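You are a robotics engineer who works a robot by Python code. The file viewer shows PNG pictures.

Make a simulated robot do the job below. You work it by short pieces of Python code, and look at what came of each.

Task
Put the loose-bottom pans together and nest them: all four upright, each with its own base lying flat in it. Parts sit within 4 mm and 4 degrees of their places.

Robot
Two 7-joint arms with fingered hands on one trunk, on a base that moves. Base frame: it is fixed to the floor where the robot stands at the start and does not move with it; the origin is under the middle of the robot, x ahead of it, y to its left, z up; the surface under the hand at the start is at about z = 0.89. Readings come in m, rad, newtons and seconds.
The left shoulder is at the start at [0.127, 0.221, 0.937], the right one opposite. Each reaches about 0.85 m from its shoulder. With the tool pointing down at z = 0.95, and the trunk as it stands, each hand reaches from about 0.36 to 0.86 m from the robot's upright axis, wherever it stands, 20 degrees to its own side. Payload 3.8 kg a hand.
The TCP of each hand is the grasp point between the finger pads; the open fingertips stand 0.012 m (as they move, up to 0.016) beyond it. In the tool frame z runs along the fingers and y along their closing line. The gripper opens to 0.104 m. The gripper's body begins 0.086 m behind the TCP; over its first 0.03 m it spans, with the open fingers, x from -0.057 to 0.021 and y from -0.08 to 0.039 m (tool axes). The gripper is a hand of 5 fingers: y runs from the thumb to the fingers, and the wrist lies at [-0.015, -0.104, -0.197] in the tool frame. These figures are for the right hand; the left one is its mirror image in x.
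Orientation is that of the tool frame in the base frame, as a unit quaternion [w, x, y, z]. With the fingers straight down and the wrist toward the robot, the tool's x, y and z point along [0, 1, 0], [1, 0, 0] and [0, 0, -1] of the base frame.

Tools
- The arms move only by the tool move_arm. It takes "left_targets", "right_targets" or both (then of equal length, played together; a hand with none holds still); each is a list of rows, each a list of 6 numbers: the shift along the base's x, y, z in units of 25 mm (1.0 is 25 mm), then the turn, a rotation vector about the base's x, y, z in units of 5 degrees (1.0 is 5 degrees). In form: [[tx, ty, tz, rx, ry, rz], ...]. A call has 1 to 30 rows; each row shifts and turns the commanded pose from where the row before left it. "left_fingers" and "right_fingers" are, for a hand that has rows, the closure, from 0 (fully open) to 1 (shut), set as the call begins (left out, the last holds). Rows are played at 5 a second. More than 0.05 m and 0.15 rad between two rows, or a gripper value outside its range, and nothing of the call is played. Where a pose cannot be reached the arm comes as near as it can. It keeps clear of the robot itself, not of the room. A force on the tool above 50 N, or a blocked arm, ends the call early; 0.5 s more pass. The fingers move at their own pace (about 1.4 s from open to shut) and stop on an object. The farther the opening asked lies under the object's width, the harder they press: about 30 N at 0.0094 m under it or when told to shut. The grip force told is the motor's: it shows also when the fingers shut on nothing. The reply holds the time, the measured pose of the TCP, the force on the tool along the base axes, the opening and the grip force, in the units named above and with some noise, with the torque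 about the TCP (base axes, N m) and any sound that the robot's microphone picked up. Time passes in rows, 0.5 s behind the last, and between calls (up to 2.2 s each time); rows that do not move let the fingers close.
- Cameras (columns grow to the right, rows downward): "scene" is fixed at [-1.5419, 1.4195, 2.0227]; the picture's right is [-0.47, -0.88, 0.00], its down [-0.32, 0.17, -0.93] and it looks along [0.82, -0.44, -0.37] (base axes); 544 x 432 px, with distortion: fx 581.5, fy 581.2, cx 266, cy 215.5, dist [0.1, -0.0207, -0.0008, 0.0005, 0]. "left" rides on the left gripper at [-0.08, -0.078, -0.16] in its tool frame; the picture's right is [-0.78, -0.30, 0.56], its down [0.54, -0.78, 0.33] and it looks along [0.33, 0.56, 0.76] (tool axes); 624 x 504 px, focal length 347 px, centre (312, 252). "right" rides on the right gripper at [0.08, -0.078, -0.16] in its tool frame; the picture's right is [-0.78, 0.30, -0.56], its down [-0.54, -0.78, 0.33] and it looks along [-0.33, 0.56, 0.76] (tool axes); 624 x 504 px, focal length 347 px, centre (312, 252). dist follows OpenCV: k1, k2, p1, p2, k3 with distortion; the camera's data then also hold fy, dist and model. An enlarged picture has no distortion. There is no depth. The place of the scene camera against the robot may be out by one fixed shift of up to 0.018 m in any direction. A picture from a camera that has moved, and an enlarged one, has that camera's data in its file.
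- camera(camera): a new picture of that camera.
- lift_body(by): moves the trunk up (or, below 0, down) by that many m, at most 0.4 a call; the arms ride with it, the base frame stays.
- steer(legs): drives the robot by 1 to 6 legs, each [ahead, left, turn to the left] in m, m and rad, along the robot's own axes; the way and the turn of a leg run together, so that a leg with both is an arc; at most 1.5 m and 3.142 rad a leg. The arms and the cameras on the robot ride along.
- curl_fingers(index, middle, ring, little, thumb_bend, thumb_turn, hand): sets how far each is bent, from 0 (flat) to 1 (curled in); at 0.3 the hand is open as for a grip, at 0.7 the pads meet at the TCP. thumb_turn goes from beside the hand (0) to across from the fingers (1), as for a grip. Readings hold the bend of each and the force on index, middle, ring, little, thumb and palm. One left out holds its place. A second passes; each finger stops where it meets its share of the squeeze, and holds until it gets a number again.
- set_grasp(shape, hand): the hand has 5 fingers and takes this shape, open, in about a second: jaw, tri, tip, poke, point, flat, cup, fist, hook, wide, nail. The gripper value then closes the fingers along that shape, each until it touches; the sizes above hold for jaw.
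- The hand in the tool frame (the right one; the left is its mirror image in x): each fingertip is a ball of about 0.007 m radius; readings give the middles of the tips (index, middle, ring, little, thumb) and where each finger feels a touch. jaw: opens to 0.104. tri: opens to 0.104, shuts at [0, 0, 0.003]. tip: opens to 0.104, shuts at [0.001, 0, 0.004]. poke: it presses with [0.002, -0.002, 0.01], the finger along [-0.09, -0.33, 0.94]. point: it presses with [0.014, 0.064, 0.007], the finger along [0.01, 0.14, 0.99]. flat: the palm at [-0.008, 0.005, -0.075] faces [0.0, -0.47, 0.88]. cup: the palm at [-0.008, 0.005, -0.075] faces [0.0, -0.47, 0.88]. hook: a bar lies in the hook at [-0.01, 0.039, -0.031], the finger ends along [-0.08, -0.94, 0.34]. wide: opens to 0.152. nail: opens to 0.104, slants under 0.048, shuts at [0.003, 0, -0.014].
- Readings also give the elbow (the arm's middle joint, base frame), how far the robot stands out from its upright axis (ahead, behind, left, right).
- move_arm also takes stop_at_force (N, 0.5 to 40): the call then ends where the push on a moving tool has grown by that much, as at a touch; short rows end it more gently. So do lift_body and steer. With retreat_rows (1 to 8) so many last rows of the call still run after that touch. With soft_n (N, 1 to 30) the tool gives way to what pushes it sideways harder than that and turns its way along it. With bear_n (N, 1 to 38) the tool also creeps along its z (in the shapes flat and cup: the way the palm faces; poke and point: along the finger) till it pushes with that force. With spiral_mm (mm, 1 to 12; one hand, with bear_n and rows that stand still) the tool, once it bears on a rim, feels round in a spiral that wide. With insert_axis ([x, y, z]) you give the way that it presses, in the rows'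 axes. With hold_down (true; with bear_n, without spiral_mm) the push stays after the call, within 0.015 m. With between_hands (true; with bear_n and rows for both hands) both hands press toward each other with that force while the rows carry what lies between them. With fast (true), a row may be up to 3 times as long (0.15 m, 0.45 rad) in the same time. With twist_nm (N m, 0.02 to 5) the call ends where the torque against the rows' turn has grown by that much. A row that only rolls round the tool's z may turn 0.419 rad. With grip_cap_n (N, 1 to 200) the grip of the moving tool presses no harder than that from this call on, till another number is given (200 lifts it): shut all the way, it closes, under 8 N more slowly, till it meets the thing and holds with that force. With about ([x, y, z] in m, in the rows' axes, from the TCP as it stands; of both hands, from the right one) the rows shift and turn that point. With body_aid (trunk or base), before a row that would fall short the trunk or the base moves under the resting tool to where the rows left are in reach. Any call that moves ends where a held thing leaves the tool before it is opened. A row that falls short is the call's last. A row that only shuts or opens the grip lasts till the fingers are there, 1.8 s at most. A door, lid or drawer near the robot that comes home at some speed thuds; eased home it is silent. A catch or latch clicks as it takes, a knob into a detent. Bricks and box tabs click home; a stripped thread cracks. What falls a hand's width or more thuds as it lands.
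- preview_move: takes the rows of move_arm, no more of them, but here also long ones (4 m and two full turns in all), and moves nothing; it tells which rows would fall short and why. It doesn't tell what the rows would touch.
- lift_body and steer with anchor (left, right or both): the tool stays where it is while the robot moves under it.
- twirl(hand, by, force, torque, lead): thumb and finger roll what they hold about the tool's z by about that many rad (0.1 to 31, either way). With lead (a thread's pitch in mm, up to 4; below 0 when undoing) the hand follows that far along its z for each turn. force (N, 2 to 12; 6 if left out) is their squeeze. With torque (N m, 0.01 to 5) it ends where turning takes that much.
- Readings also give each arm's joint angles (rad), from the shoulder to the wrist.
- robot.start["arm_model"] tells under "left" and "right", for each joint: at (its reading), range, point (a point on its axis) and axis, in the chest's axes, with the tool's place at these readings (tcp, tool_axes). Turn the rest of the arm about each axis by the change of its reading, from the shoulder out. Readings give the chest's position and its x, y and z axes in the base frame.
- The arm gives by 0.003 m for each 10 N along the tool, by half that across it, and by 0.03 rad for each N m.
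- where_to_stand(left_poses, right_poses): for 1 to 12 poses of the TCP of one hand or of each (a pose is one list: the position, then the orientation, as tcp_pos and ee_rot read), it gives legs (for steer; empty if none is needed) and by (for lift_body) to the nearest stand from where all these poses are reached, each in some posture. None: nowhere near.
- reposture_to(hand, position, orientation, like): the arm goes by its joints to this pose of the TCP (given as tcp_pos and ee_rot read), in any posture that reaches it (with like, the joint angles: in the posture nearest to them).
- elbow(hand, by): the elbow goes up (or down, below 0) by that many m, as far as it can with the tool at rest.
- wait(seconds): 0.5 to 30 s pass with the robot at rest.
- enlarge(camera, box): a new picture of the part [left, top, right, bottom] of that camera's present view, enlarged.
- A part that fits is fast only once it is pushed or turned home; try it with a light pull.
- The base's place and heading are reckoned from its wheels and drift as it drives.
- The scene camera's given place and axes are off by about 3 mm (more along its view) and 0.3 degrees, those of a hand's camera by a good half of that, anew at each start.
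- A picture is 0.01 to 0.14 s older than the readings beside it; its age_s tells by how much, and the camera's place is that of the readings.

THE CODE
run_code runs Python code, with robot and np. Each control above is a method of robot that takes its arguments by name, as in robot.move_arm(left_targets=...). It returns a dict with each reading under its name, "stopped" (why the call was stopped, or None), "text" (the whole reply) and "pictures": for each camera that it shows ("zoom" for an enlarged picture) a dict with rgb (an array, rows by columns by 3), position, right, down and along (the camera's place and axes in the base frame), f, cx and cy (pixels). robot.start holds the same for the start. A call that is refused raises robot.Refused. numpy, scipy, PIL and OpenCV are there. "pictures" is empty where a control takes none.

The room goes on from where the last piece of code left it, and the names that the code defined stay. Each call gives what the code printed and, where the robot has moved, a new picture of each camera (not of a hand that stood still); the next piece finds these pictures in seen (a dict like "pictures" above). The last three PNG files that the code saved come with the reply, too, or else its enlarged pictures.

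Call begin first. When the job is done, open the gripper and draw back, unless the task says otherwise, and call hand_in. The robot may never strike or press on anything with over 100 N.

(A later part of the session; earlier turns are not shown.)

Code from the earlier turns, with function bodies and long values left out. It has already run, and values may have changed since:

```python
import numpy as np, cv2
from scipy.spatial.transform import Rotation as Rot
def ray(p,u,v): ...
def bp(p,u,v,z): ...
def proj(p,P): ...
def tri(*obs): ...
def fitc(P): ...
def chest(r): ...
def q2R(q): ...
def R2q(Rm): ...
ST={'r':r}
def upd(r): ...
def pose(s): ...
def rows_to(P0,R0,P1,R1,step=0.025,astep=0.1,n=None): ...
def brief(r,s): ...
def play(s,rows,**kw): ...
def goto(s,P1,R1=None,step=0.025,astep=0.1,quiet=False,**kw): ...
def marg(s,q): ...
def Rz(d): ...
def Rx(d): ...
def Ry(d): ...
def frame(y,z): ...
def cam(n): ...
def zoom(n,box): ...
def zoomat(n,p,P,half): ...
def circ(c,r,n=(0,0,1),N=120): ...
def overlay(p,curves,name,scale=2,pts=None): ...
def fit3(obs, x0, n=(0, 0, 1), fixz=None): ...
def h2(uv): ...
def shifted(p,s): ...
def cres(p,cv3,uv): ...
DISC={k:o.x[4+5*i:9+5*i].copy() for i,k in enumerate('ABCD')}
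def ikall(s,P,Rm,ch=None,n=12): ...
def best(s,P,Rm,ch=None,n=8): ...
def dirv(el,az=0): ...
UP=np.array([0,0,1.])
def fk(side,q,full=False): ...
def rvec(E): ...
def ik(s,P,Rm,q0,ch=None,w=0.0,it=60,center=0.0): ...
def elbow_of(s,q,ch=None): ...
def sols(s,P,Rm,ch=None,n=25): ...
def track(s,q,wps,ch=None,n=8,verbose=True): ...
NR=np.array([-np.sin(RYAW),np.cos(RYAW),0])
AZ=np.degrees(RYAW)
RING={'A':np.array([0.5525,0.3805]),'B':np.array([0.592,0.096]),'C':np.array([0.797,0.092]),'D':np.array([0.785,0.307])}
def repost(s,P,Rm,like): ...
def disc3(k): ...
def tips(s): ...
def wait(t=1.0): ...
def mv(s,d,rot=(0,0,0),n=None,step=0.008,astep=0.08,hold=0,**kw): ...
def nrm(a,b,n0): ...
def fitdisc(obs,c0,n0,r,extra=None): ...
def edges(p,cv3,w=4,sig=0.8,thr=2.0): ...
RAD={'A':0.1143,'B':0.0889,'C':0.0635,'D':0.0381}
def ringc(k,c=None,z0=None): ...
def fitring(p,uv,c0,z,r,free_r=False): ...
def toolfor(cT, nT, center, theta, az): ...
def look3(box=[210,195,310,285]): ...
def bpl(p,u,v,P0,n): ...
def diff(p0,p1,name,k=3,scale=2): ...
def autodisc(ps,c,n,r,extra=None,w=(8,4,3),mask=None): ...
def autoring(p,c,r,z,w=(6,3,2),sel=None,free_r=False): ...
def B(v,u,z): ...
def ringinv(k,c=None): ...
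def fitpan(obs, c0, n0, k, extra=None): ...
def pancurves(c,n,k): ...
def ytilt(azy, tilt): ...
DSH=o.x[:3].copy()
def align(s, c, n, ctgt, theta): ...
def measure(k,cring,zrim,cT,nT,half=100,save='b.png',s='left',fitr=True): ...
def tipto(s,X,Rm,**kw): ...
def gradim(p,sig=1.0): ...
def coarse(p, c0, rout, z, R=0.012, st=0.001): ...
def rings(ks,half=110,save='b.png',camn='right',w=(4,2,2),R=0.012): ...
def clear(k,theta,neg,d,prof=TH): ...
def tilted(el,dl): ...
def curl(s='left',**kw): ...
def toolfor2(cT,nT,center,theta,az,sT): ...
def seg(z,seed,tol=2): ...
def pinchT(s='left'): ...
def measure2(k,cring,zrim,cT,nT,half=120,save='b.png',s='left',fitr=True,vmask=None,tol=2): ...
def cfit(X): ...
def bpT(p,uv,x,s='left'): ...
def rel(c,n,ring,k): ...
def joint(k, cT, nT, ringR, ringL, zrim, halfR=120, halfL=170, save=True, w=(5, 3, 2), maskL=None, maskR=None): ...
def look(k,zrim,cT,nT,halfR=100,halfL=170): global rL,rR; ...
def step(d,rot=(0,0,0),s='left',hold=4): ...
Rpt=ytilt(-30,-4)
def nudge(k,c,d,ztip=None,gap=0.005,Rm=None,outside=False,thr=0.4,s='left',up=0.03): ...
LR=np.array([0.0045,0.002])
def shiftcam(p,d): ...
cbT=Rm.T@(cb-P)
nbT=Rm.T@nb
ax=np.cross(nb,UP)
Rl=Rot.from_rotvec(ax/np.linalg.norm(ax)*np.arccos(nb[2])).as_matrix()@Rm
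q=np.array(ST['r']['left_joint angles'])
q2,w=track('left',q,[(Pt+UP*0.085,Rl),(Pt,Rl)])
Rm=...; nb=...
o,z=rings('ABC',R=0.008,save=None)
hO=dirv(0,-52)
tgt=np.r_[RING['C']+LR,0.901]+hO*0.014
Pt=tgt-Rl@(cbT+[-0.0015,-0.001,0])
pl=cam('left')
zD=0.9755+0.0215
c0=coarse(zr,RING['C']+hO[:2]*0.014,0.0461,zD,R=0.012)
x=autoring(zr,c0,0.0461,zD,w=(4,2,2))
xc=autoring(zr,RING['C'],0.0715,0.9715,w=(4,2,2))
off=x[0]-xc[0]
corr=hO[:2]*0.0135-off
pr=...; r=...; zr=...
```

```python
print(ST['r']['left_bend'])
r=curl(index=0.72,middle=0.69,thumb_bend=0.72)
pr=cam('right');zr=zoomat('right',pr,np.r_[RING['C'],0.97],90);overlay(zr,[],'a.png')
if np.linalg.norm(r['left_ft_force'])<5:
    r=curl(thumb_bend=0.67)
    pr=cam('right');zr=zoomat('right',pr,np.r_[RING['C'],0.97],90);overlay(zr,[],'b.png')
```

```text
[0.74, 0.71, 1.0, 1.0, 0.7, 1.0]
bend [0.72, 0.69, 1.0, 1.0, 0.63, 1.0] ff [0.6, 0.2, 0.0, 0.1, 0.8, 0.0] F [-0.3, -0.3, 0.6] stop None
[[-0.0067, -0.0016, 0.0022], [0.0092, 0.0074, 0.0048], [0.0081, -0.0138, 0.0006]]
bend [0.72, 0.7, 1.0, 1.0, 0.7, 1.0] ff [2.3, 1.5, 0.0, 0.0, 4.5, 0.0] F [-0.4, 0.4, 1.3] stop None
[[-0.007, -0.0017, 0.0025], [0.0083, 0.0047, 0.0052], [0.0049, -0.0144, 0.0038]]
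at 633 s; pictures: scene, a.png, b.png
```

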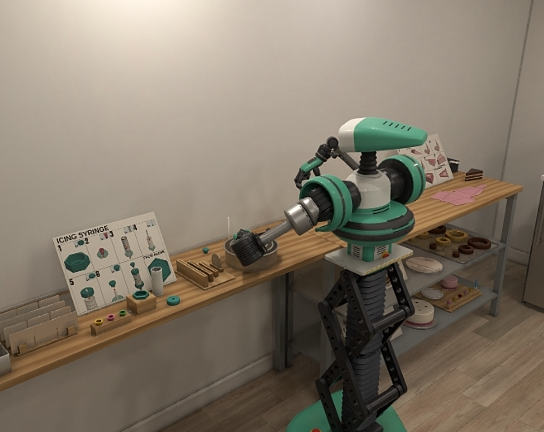

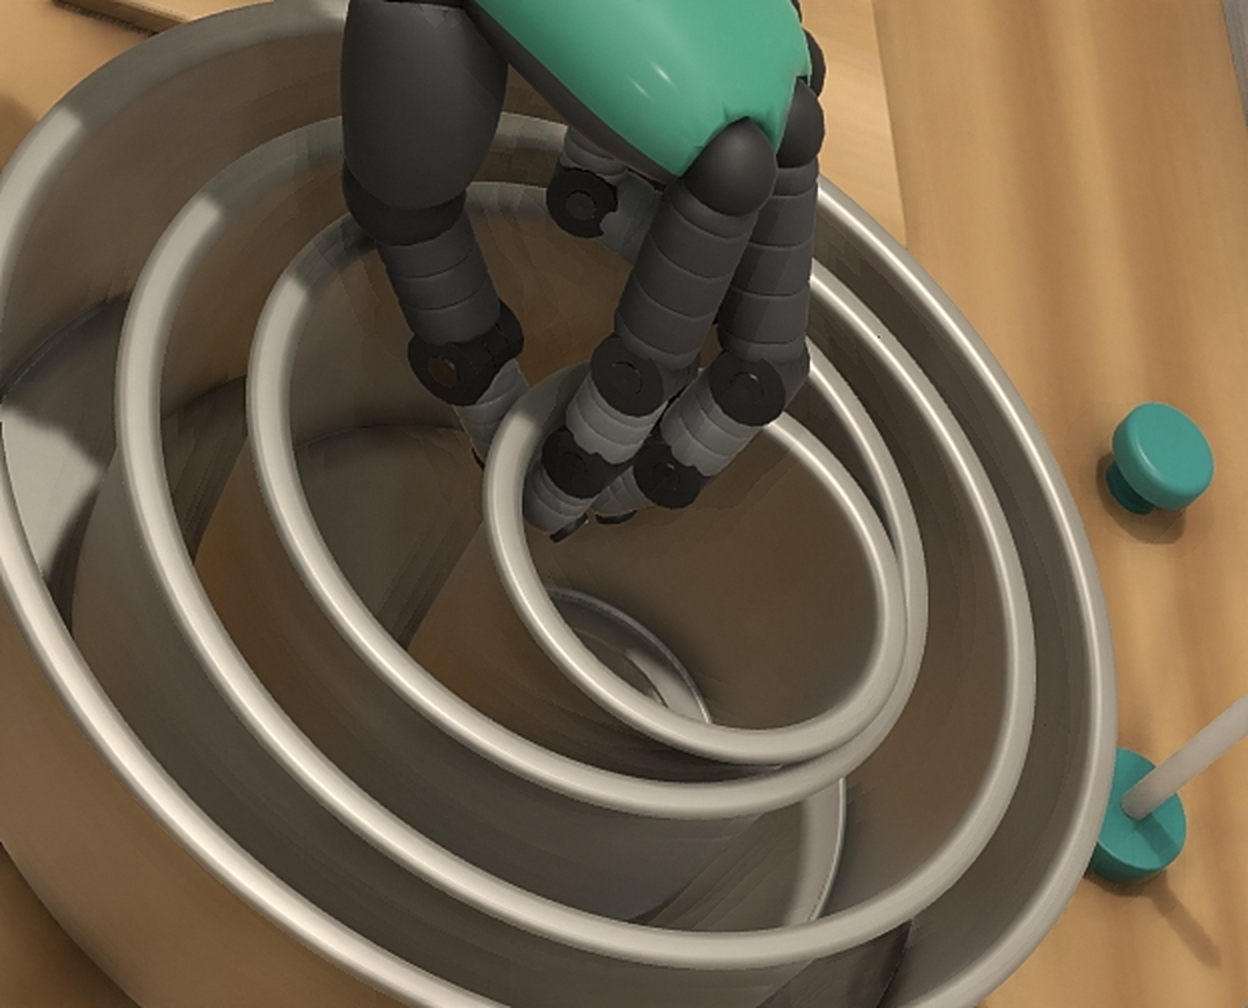

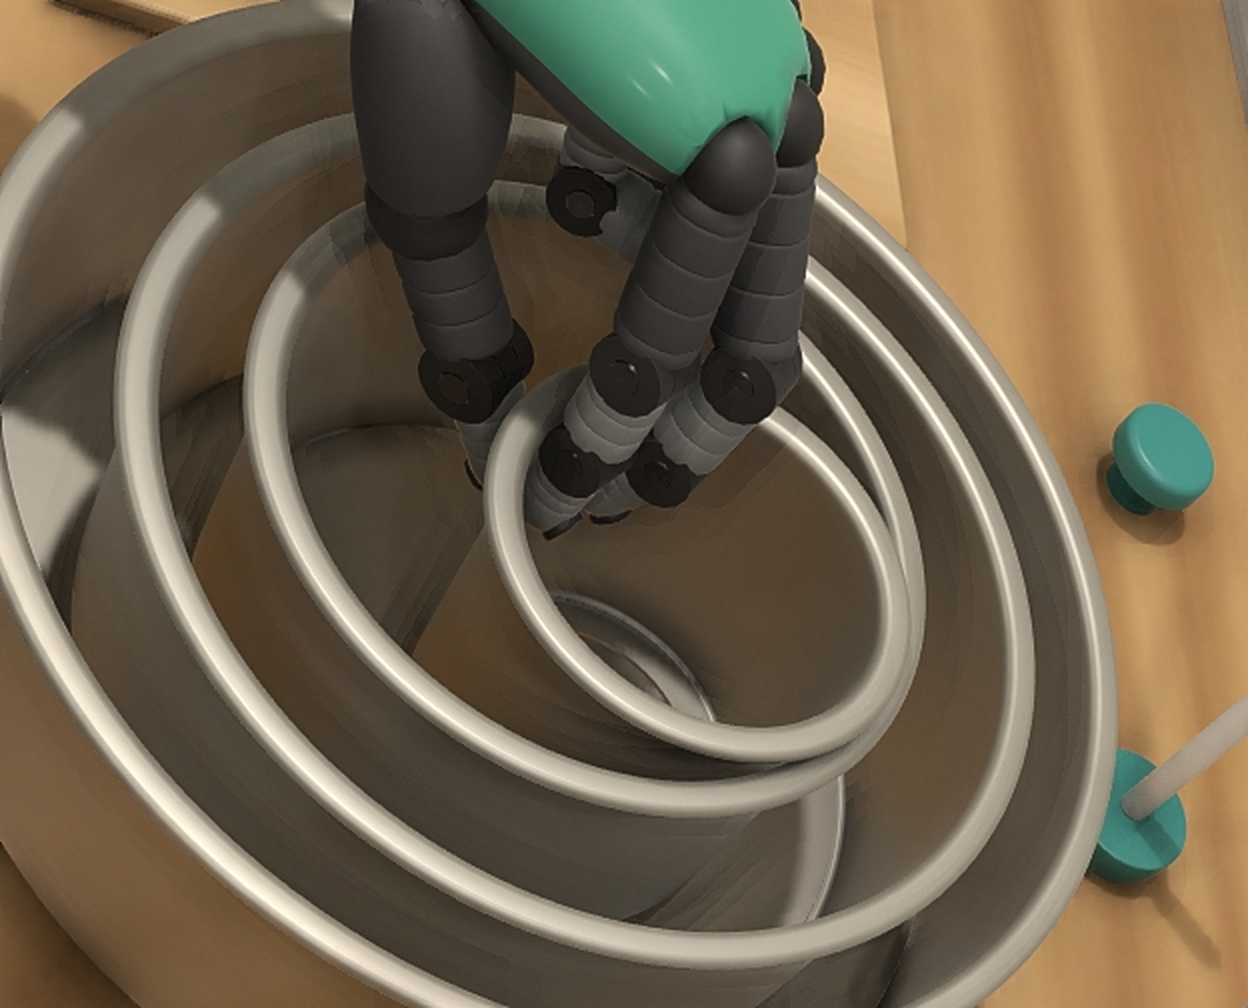

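```python
r=curl(index=0.62,middle=0.62)
P,Rm=pose('left');pin=tips('left')[4];zt=Rm[:,2];print(zt,np.degrees(np.arccos(-zt[2])))
ax=np.cross(zt,-UP);ax/=np.linalg.norm(ax);dR=Rot.from_rotvec(ax*np.radians(14)).as_matrix()
o,z=rings('ABC',R=0.008,save=None);RING.update(o)
c0=coarse(z,RING['C']+hO[:2]*0.02,0.0461,0.9755,R=0.012);x=autoring(z,c0,0.0461,0.9755,w=(4,2,2));RING['D']=x[0];print(x,RING['D']-RING['C'])
LR=np.array([0.004,0.005]);out=pin[:2]-RING['D']-LR;print('thumb radial',np.linalg.norm(out));out=np.r_[out/np.linalg.norm(out),0]
r=goto('left',pin+dR@(P-pin)+out*0.004+UP*0.002,dR@Rm,step=0.003,astep=0.04,stop_at_force=4)
r=mv('left',out*0.005+UP*0.005,n=3,stop_at_force=4)
pr=cam('right');zr=zoomat('right',pr,np.r_[RING['C'],0.97],90);overlay(zr,[],'a.png')
```

```text
bend [0.65, 0.62, 1.0, 1.0, 0.69, 1.0] ff [0.0, 0.0, 0.2, 0.1, 0.5, 0.0] F [-0.3, -0.4, -0.6] stop None
[[-0.0088, 0.0115, 0.0045], [0.0067, 0.0147, 0.0058], [0.005, -0.0155, 0.004]]
[ 0.3448 -0.2979 -0.8902] 27.105826485539595
right A [0.555  0.3747] res 0.17 101 off mm [0. 0.]
right B [0.5559 0.371 ] res 0.24 100 off mm [ 0.9 -3.7]
right C [0.5515 0.3742] res 0.27 87 off mm [-3.5 -0.5]
(array([0.573 , 0.3645]), 0.0461, np.float64(0.3586577259583794), 78) [ 0.0215 -0.0097]
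thumb radial 0.04907331068423087
left t 635.5 pos [0.5462, 0.3921, 0.9537] q [0.111, 0.784, 0.611, 0.019] F [1.1, -0.5, 0.5] T [0.02, 0.04, 0.0] w 0.0181 gf 0.1 ff [0.0, 0.1, 0.0, 0.0, 0.0, 0.0] J [0.826, 0.925, -1.206, 1.744, 0.785, -0.581, 0.555] stopped None
   >> ["left joints allow a turn about the tool's z of: [0.175, -2.967]"]
   err mm [ 0.7343  1.1883 -1.1549] deg [-0.0806  0.3095 -0.3843]
left t 636.6 pos [0.5426, 0.3927, 0.9594] q [0.111, 0.783, 0.612, 0.019] F [-0.2, -0.4, -0.3] T [-0.01, 0.0, -0.02] w 0.0181 gf 0.1 ff [0.0, 0.2, 0.1, 0.1, 0.1, 0.0] J [0.826, 0.946, -1.199, 1.77, 0.789, -0.588, 0.56] stopped None
   >> ["left joints allow a turn about the tool's z of: [0.175, -2.793]"]
at 637 s; pictures: scene, left, a.png
```

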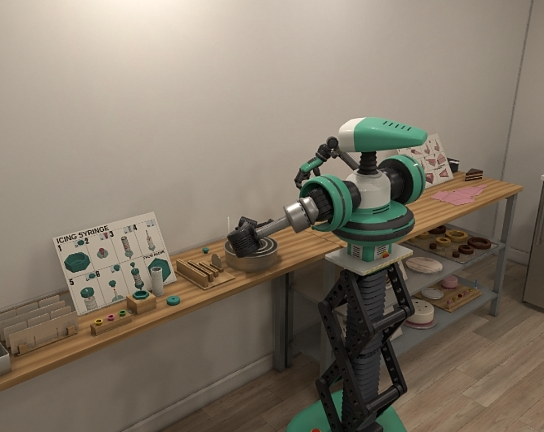

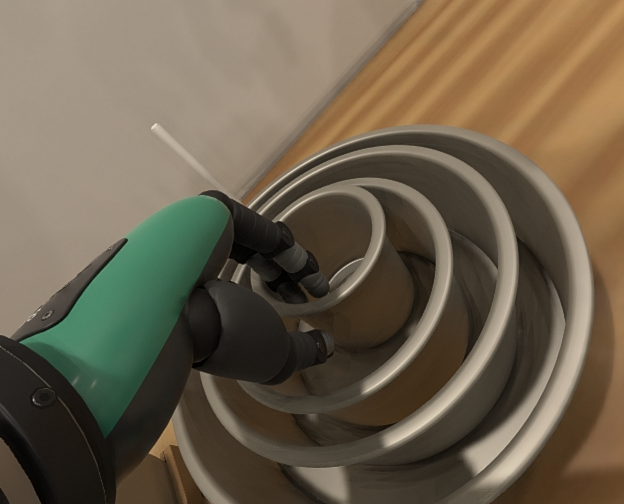

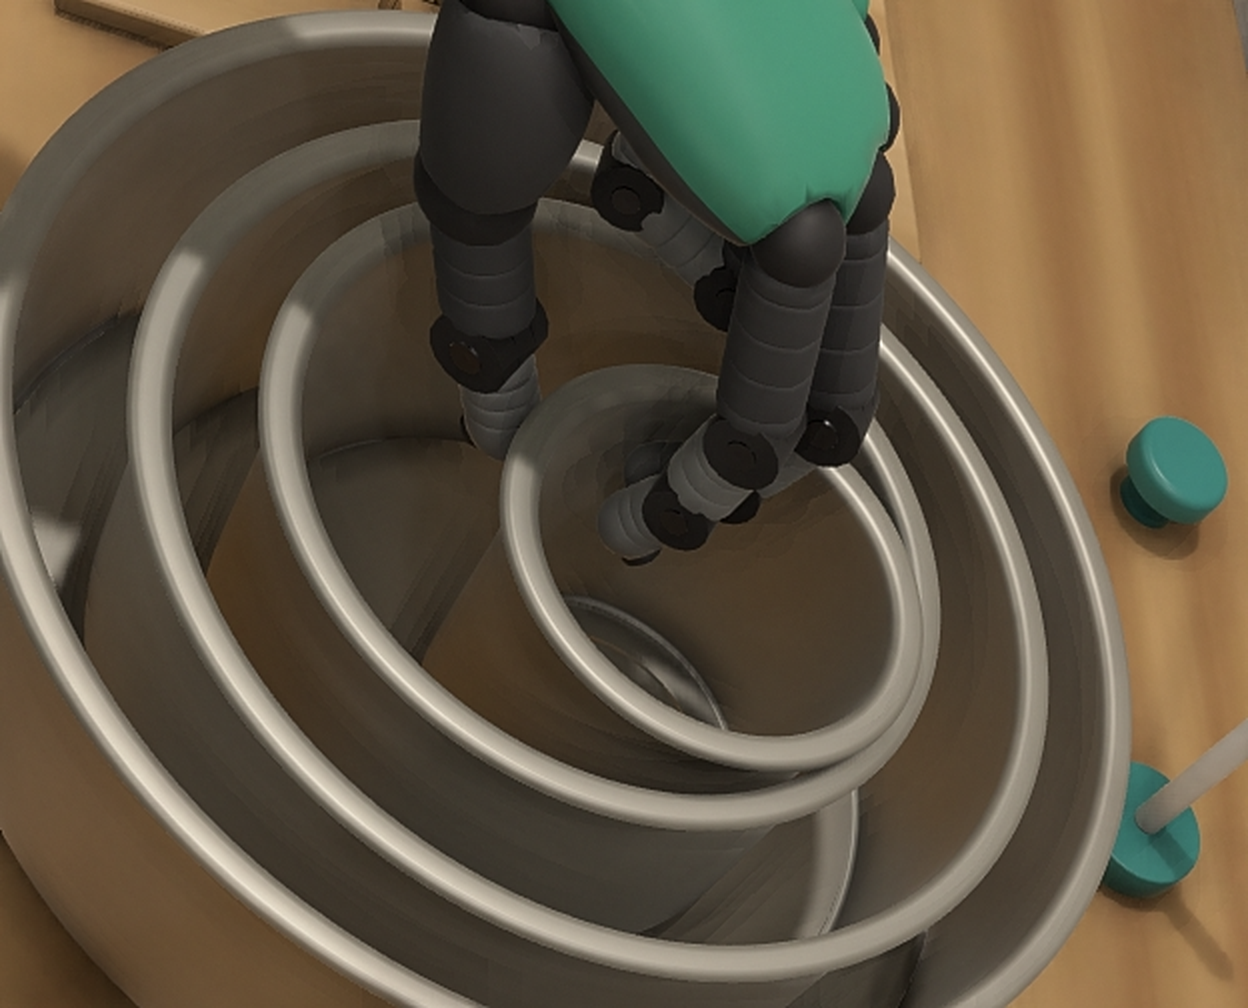

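```python
r=mv('left',out*0.002+UP*0.025,step=0.005,stop_at_force=4)
r=mv('left',UP*0.06,step=0.015)
r=upd(robot.set_grasp(shape='point',hand='left'))
o,z=rings('ABCD',R=0.006,save=None);RING.update(o)
r=tipto('left',np.r_[RING['D']+LR,1.03],Rpt,step=0.015)
oL,z=rings('ABCD',R=0.010,camn='left',half=200,save='b.png')
print([oL[k]-o[k] for k in 'ABCD'])
```

```text
left t 638.4 pos [0.5402, 0.3952, 0.9847] q [0.111, 0.783, 0.612, 0.019] F [-0.4, -0.9, 0.5] T [0.02, 0.03, 0.0] w 0.0184 gf 0.1 ff [0.0, 0.0, 0.0, 0.0, 0.1, 0.0] J [0.855, 0.979, -1.18, 1.824, 0.831, -0.635, 0.553] stopped None
   >> ["left joints allow a turn about the tool's z of: [0.175, -2.793]"]
left t 639.6 pos [0.5397, 0.3938, 1.0445] q [0.111, 0.784, 0.611, 0.019] F [-0.4, 0.2, 0.3] T [0.02, -0.03, 0.01] w 0.0184 gf 0.0 ff [0.0, 0.1, 0.1, 0.0, 0.1, 0.0] J [0.935, 1.019, -1.127, 1.909, 0.934, -0.754, 0.536] stopped None
   >> ["left joints allow a turn about the tool's z of: [3.142, -2.618]"]
right A [0.5549 0.3746] res 0.18 105 off mm [0. 0.]
right B [0.5559 0.3709] res 0.19 117 off mm [ 1.  -3.7]
right C [0.5513 0.3739] res 0.15 96 off mm [-3.6 -0.7]
right D [0.5709 0.367 ] res 0.22 100 off mm [16.  -7.7]
left t 642.6 pos [0.5262, 0.4191, 1.033] q [-0.032, 0.865, 0.501, -0.016] F [-0.3, 0.0, -0.3] T [0.01, 0.02, 0.0] w 0.0959 gf 0.2 ff [0.0, 0.1, 0.1, 0.0, 0.0, 0.0] J [1.082, 0.941, -1.187, 1.74, 1.267, -1.014, 0.019] stopped None
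   >> ["left joints allow a turn about the tool's z of: [2.618, -3.142]"]
   err mm [1.5293 1.9668 0.1847] deg [ 0.2634 -0.0456  0.1493]
left A [0.5605 0.3769] res 0.26 52 off mm [0. 0.]
left B [0.5619 0.3745] res 0.15 86 off mm [ 1.3 -2.4]
left C [0.5574 0.3785] res 0.24 82 off mm [-3.1  1.5]
left D [0.5774 0.3715] res 0.26 73 off mm [16.8 -5.4]
[array([0.0056, 0.0023]), array([0.0059, 0.0036]), array([0.0061, 0.0046]), array([0.0065, 0.0046])]
at 643 s; pictures: scene, left, b.png
```

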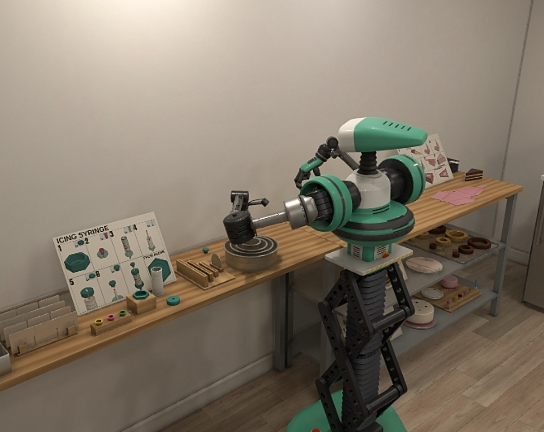

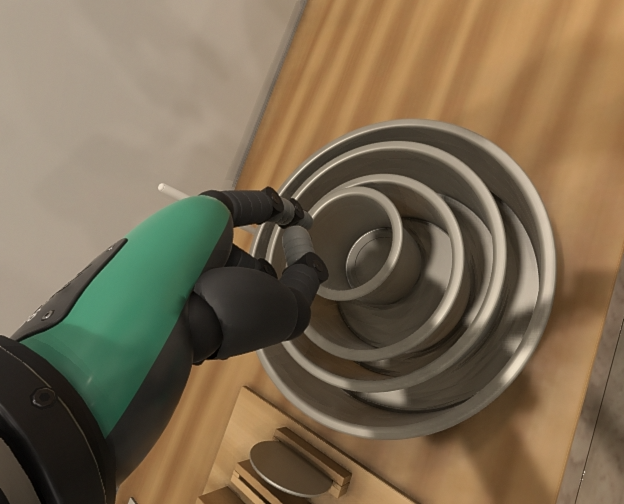

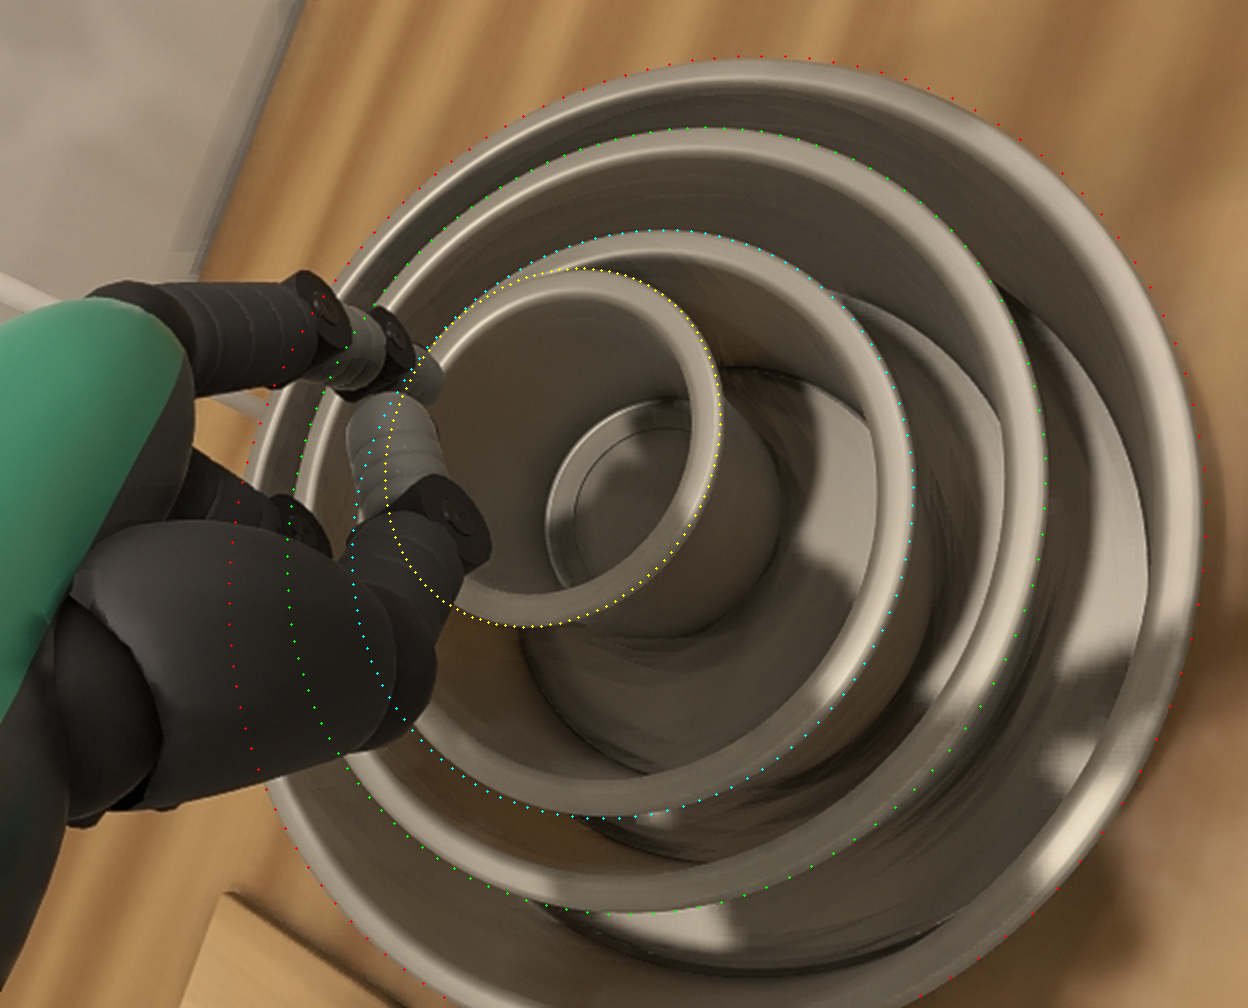

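```python
def slide(k,c,d,gap=0.005,Rm=None,s='left',depth=0.009,rad=None):
    Rm=Rpt if Rm is None else Rm
    d=np.r_[d,0.];L=np.linalg.norm(d);h=d/L;zt=0.9655+0.004*'ABCD'.index(k)-depth
    X=np.r_[c,zt]+h*((RAD[k]-0.007 if rad is None else rad)-gap)
    tipto(s,np.r_[X[:2],1.0],Rm,step=0.015,quiet=True)
    r=tipto(s,X,Rm,step=0.006,quiet=True,stop_at_force=3)
    if r['stopped'] or max(r[s+'_finger forces'])>0.6:
        print('touch on the way down',r[s+'_finger forces'],r['stopped'],tips(s)[0]);mv(s,[0,0,0.03]);return
    e=(X-tips(s)[0])*[1,1,0];v=h*(gap+L)+e
    n=max(2,int(np.linalg.norm(v)/0.002));r=play(s,[list(map(float,np.r_[v/n/0.025,0,0,0]))]*n);print(r[s+'_finger forces'],'tip radial from start',(tips(s)[0][:2]-c)@h[:2])
    play(s,[list(map(float,np.r_[-h*0.002/0.025,0,0,0]))]*2+[[0,0,0.3,0,0,0]]*6)
slide('D',oL['D']-[0.001,0.0],np.array([-0.017,0.0062]))
RING['D']=RING['D']+[-0.017,0.0062]
r=mv('left',[0,0,0.04],step=0.015)
o,z=rings('ABCD',R=0.008,save='a.png');RING.update(o)
```

```text
[0.2, 0.0, 0.0, 0.0, 0.0, 0.0] tip radial from start 0.04795089210875024
left t 651.3 pos [0.4878, 0.4312, 1.0574] q [-0.032, 0.865, 0.501, -0.016] F [0.3, 0.6, -0.6] T [0.03, 0.01, -0.05] w 0.0959 gf 0.1 ff [0.1, 0.0, 0.1, 0.0, 0.0, 0.1] J [1.093, 1.089, -1.18, 1.904, 1.314, -1.023, 0.054] stopped None
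   >> ["left joints allow a turn about the tool's z of: [2.967, -2.793]"]
right A [0.5549 0.3746] res 0.16 106 off mm [0. 0.]
right B [0.5559 0.3708] res 0.19 113 off mm [ 0.9 -3.8]
right C [0.5504 0.3741] res 0.14 87 off mm [-4.6 -0.5]
right D [0.5584 0.3721] res 0.14 90 off mm [ 3.5 -2.5]
at 651 s; pictures: scene, left, a.png
```

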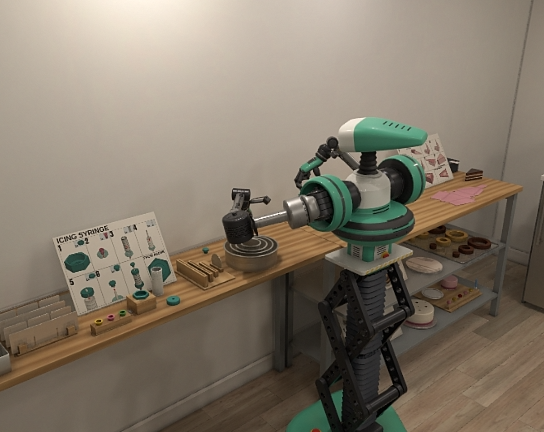

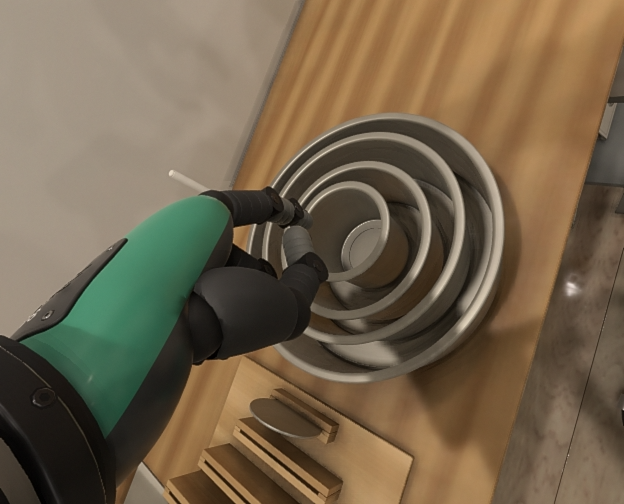

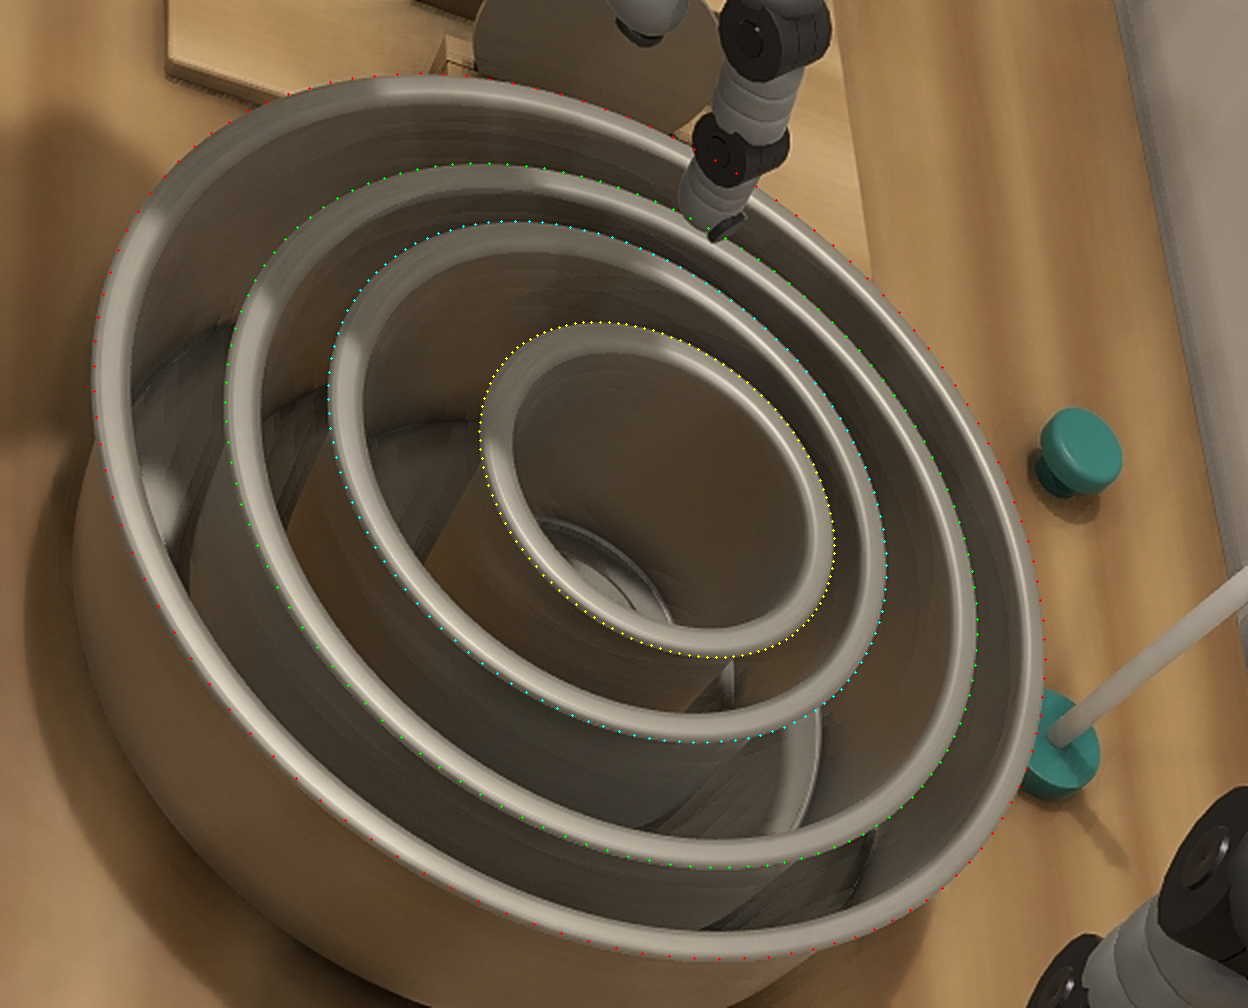

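```python
r=upd(robot.set_grasp(shape='tip',hand='left'));print(r['left_fingertips'],r['left_bend'])
r=play('left',[[0]*6]*2,f=0.9);print(r['left_fingertips'],r['left_bend'],r['left_width'])
pr=cam('right');P,Rm=pose('left');z=zoomat('right',pr,P+UP*0.02,70);overlay(z,[tips('left')-np.r_[LR,0]],'a.png')
r=curl(index=0.5,thumb_bend=0.7)
r=curl(thumb_bend=0.75)
r=curl(thumb_bend=0.79)
r=curl(index=0.58)
pr=cam('right');z=zoomat('right',pr,P+UP*0.02,70);overlay(z,[tips('left')-np.r_[LR,0]],'b.png')
```

```text
[[-0.0013, 0.059, 0.0015], [0.0086, -0.0048, -0.0486], [0.0248, -0.0084, -0.0562], [0.0361, -0.0088, -0.0633], [-0.0021, -0.0544, 0.0026]] [0.3, 0.94, 0.96, 0.97, 0.33, 0.97]
[[-0.0012, 0.011, 0.0042], [0.0084, -0.0039, -0.047], [0.0249, -0.0078, -0.0551], [0.0354, -0.0075, -0.062], [0.0, -0.0123, 0.0035]] [0.66, 0.93, 0.95, 0.96, 0.67, 1.0] 0.0082
bend [0.5, 0.93, 0.95, 0.96, 0.72, 1.0] ff [0.0, 0.0, 0.0, 0.0, 0.0, 0.0] F [0.0, -0.3, 0.4] stop None
[[-0.0058, 0.0326, 0.0043], [0.0084, -0.0039, -0.047], [0.0004, -0.0082, 0.0031]]
bend [0.5, 0.93, 0.95, 0.96, 0.75, 1.0] ff [0.0, 0.1, 0.1, 0.0, 0.0, 0.0] F [0.7, -0.3, -0.3] stop None
[[-0.0058, 0.0326, 0.0043], [0.0084, -0.0039, -0.047], [-0.0013, 0.0022, -0.0014]]
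bend [0.5, 0.93, 0.95, 0.96, 0.78, 1.0] ff [0.0, 0.0, 0.0, 0.0, 0.0, 0.0] F [0.4, -0.1, -0.1] stop None
[[-0.0058, 0.0326, 0.0043], [0.0084, -0.0039, -0.047], [-0.0049, 0.0075, -0.003]]
bend [0.57, 0.93, 0.95, 0.96, 0.79, 1.0] ff [0.0, 0.0, 0.1, 0.0, 0.0, 0.1] F [-0.1, -0.2, 0.1] stop None
[[-0.0066, 0.0238, 0.0034], [0.0084, -0.0039, -0.047], [-0.0049, 0.0075, -0.003]]
at 658 s; pictures: scene, left, a.png, b.png
```

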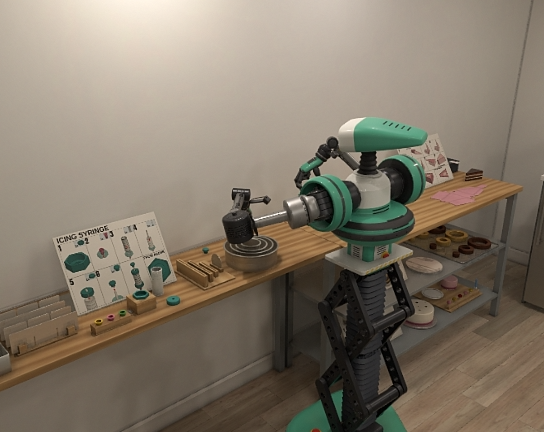

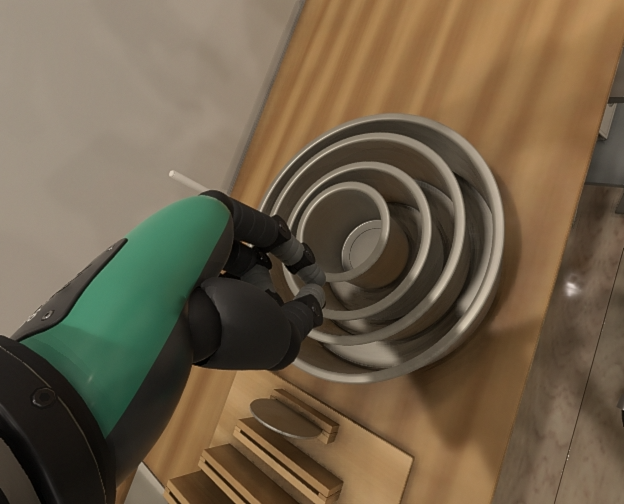

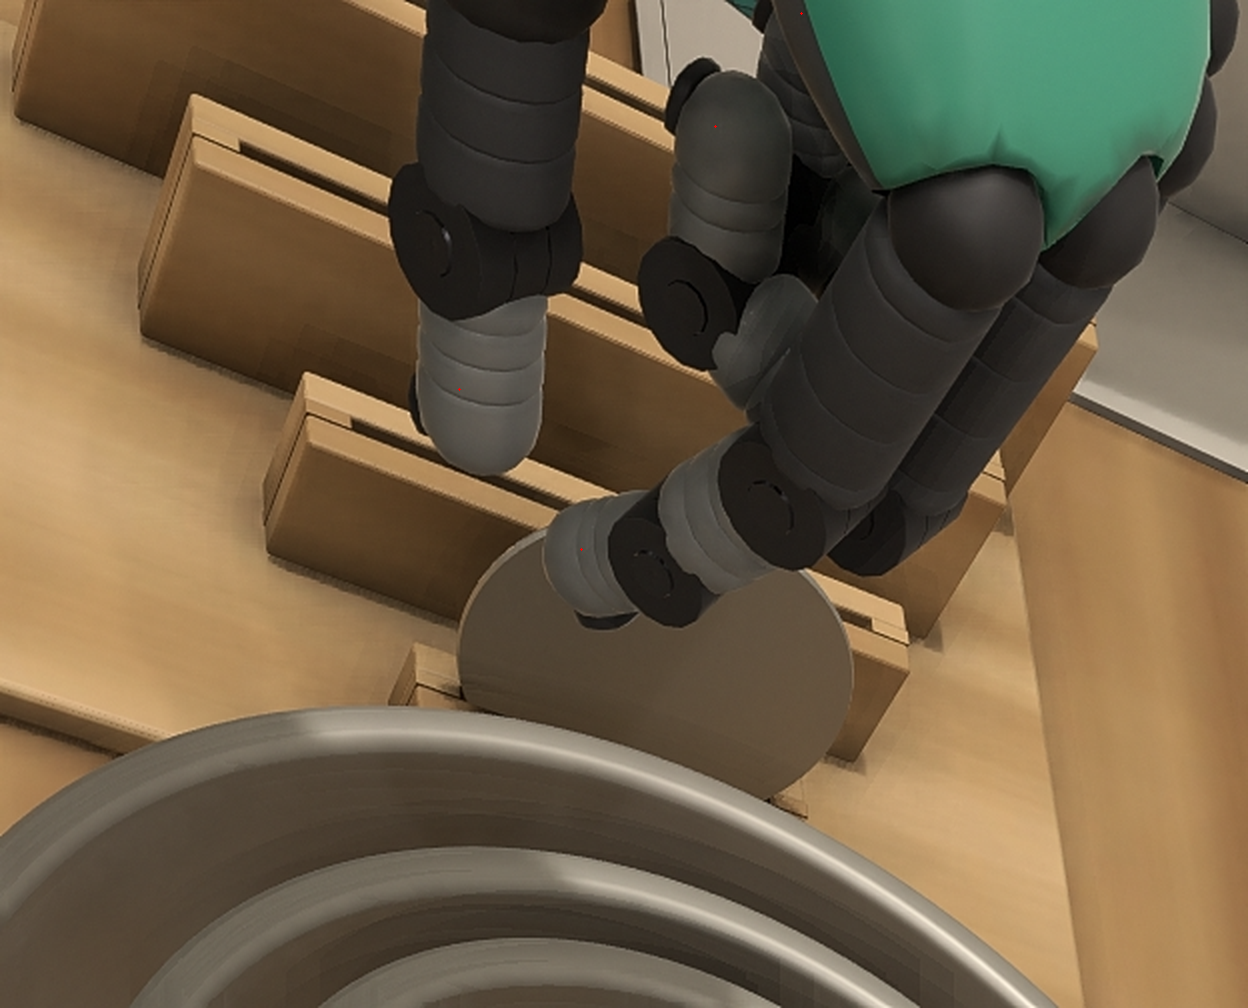

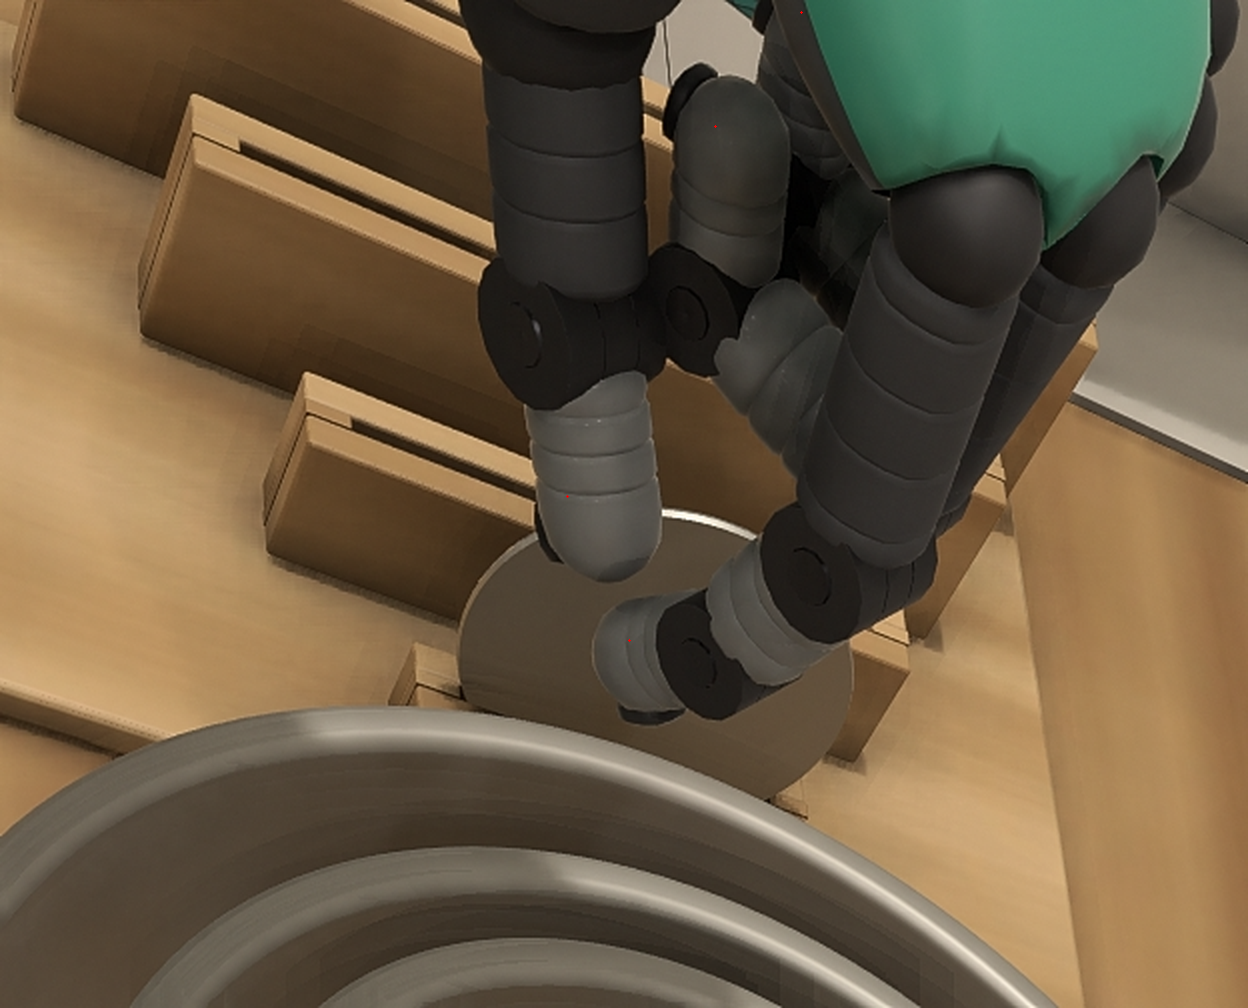

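```python
for nm,uv,x in (('idx tip',(640,655),-0.0066),('DIP',(700,660),-0.0136),('PIP',(808,578),-0.0146),('MCP',(965,235),-0.009),('th tip',(600,528),-0.005),('th IP',(525,335),-0.0125),('th MCP',(560,0),-0.003),('mid DIP',(688,310),0.002)):
    print(nm,bpT(shiftcam(z,np.r_[0.006,0.004,0.001]),h2([uv])[0],x))
print(np.linalg.norm(np.array(z['position'])-P),z['f'])
```

```text
idx tip [-0.0066  0.0281  0.0024]
DIP [-0.0136  0.0366 -0.0111]
PIP [-0.0146  0.0419 -0.0339]
MCP [-0.009   0.0335 -0.0778]
th tip [-0.005   0.0151 -0.0051]
th IP [-0.0125 -0.0013 -0.0225]
th MCP [-0.003  -0.0191 -0.0505]
mid DIP [ 0.002   0.0084 -0.0327]
0.4832770220070473 1546.5
at 658 s; pictures: none, as the robot has not moved
```

```python
cDd=DISC['D'][:3]+DSH
def tiltedD(el,dl):
    d=dirv(el,AZ);a=np.radians(dl)
    return frame(-np.cos(a)*NR-np.sin(a)*d,-np.sin(a)*NR+np.cos(a)*d)
pT=np.array([-0.0056,0.0135,0.0003])
q=np.array(ST['r']['left_joint angles'])
Rins=ytilt(-30,-4);Pins=np.r_[RING['D']+LR,0.956]+dirv(0,-30)*0.005-Rins@pT
for el in (90,75,60):
    Rg=tiltedD(el,31);pw=cDd-dirv(el,AZ)*(0.0362-0.008);Pg=pw-Rg@pT
    print(el,'wrist',Pg+Rg@[0.015,-0.104,-0.197],'cam',Pg+Rg@[-0.08,-0.078,-0.16])
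    track('left',q,[(Pg+UP*0.09,Rg),(Pg,Rg),(Pg+UP*0.10,Rg),(Pins+UP*0.10,Rins),(Pins,Rins)])
```

```text
90 wrist [0.5092 0.758  1.0671] cam [0.4258 0.6965 1.0488]
    [ 1.25  0.5  -0.8   0.11  2.02 -1.86 -1.95] marg 0.07 err 0.0194 jump 0.58 elb [0.259  0.5399 1.2572]
    [ 1.1   0.47 -0.44  0.11  1.68 -1.79 -2.07] marg 0.07 err 0.0448 jump 0.09 elb [0.2493 0.5367 1.2245]
    [ 1.25  0.49 -0.38  0.11  1.6  -1.89 -1.94] marg 0.07 err 0.0407 jump 0.02 elb [0.257  0.5451 1.2645]
    [ 1.45 -0.   -0.76  0.06  1.16 -1.3  -0.78] marg 0.03 err 0.1256 jump 0.22 elb [0.3209 0.406  1.3067]
    [ 1.26  0.   -0.75  0.06  1.19 -1.09 -0.89] marg 0.03 err 0.1245 jump 0.03 elb [0.3121 0.4064 1.2512]
75 wrist [0.474  0.7499 1.0678] cam [0.3983 0.6902 1.0255]
    [ 1.    0.73 -0.75  0.62  2.19 -1.64 -2.01] marg 0.37 err 0.0 jump 0.36 elb [0.1943 0.5858 1.2144]
    [ 0.88  0.59 -0.47  0.46  1.91 -1.68 -2.17] marg 0.18 err 0.0223 jump 0.14 elb [0.2039 0.5584 1.1828]
    [ 0.92  0.66 -0.41  0.66  1.92 -1.72 -1.94] marg 0.04 err 0.0157 jump 0.36 elb [0.196  0.5764 1.1998]
    [ 0.91  0.69 -0.84  1.64  1.09 -1.26 -0.03] marg 0.48 err 0.0 jump 0.31 elb [0.1925 0.5731 1.19  ]
    [ 0.81  0.67 -0.95  1.52  1.04 -1.03 -0.09] marg 0.78 err 0.0 jump 0.03 elb [0.1808 0.565  1.1663]
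60 wrist [0.4398 0.7421 1.0591] cam [0.3777 0.6855 0.9957]
    [ 0.78  0.87 -0.64  0.92  2.28 -1.47 -2.19] marg 0.54 err 0.0 jump 0.37 elb [0.1432 0.6068 1.1952]
    [ 0.8   0.62 -0.46  0.52  2.01 -1.6  -2.43] marg 0.41 err 0.0 jump 0.08 elb [0.1868 0.5628 1.1695]
    [ 0.69  0.75 -0.31  0.95  2.01 -1.58 -2.1 ] marg 0.42 err 0.0 jump 0.09 elb [0.1483 0.5895 1.1712]
    [ 0.89  0.67 -0.81  1.64  1.07 -1.27 -0.04] marg 0.61 err 0.0 jump 0.3 elb [0.1924 0.5701 1.1854]
    [ 0.8   0.66 -0.93  1.52  1.02 -1.04 -0.09] marg 0.77 err 0.0 jump 0.03 elb [0.1799 0.5629 1.1629]
at 658 s; pictures: none, as the robot has not moved
```

```python
r=curl(index=0.48)
r=upd(robot.lift_body(by=-0.05,anchor='both'));brief(r,'left')
el=62;dD=dirv(el,AZ);Rg=tiltedD(el,28);pw=cDd-dD*(0.0362-0.008);Pg=pw-Rg@pT
q=np.array(ST['r']['left_joint angles'])
q2,w=track('left',q,[(Pg+UP*0.09,Rg),(Pg,Rg)])
if w>0.15:
    r=goto('left',Pg+UP*0.09,Rg,step=0.015,astep=0.07)
    r=goto('left',Pg+UP*0.03-dD*0.015,Rg,step=0.01,stop_at_force=4)
    pl=cam('left');pr=cam('right')
    zl=zoomat('left',pl,pw,130);zr=zoomat('right',pr,pw,60)
    overlay(zl,[disc3('D')+DSH,tips('left')],'a.png');overlay(zr,[disc3('D')+DSH-np.r_[LR,0],tips('left')-np.r_[LR,0]],'b.png')
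    ps=cam('scene');overlay(zoomat('scene',ps,pw,60),[],'c.png')
```

```text
bend [0.48, 0.93, 0.95, 0.96, 0.79, 1.0] ff [0.0, 0.0, 0.0, 0.1, 0.0, 0.0] F [0.9, -0.6, -0.6] stop None
[[-0.0052, 0.0363, 0.0039], [0.0084, -0.0039, -0.047], [-0.0049, 0.0075, -0.003]]
left t 660.6 pos [0.4879, 0.4301, 1.0571] q [-0.032, 0.865, 0.501, -0.016] F [-0.5, -1.7, 0.4] T [0.03, 0.0, 0.0] w 0.0128 gf 0.2 ff [0.0, 0.1, 0.0, 0.0, 0.0, 0.1] J [1.182, 1.11, -1.119, 1.951, 1.381, -1.129, 0.073] stopped None
    [ 0.84  0.98 -0.67  1.12  2.3  -1.41 -2.02] marg 0.55 err 0.0 jump 0.32 elb [0.1301 0.6272 1.1676]
    [ 0.7   0.78 -0.46  0.92  2.08 -1.48 -2.17] marg 0.52 err 0.0 jump 0.04 elb [0.1482 0.5937 1.1197]
left t 664.6 pos [0.5255, 0.5671, 1.0415] q [0.208, 0.942, 0.046, 0.261] F [-0.6, 0.3, 0.7] T [0.01, -0.04, 0.0] w 0.0128 gf 0.1 ff [0.0, 0.0, 0.0, 0.0, 0.1, 0.0] J [0.908, 1.026, -0.815, 1.114, 2.396, -1.375, -2.061] stopped None
   >> ["left joints allow a turn about the tool's z of: [1.396, -1.396]"]
   err mm [-0.6888  0.4183 -0.9862] deg [-0.0676 -0.1958 -0.1553]
left t 666.9 pos [0.5205, 0.5654, 0.996] q [0.206, 0.942, 0.047, 0.26] F [0.6, 0.0, -0.2] T [-0.02, 0.01, -0.01] w 0.0128 gf 0.0 ff [0.1, 0.0, 0.0, 0.0, 0.1, 0.0] J [0.826, 0.995, -0.805, 1.077, 2.393, -1.354, -2.147] stopped None
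   >> ["left joints allow a turn about the tool's z of: [1.222, -1.571]"]
   err mm [1.176  0.2883 0.2696] deg [ 0.1131 -0.0533 -0.0116]
at 667 s; pictures: scene, left, a.png, b.png, c.png
```

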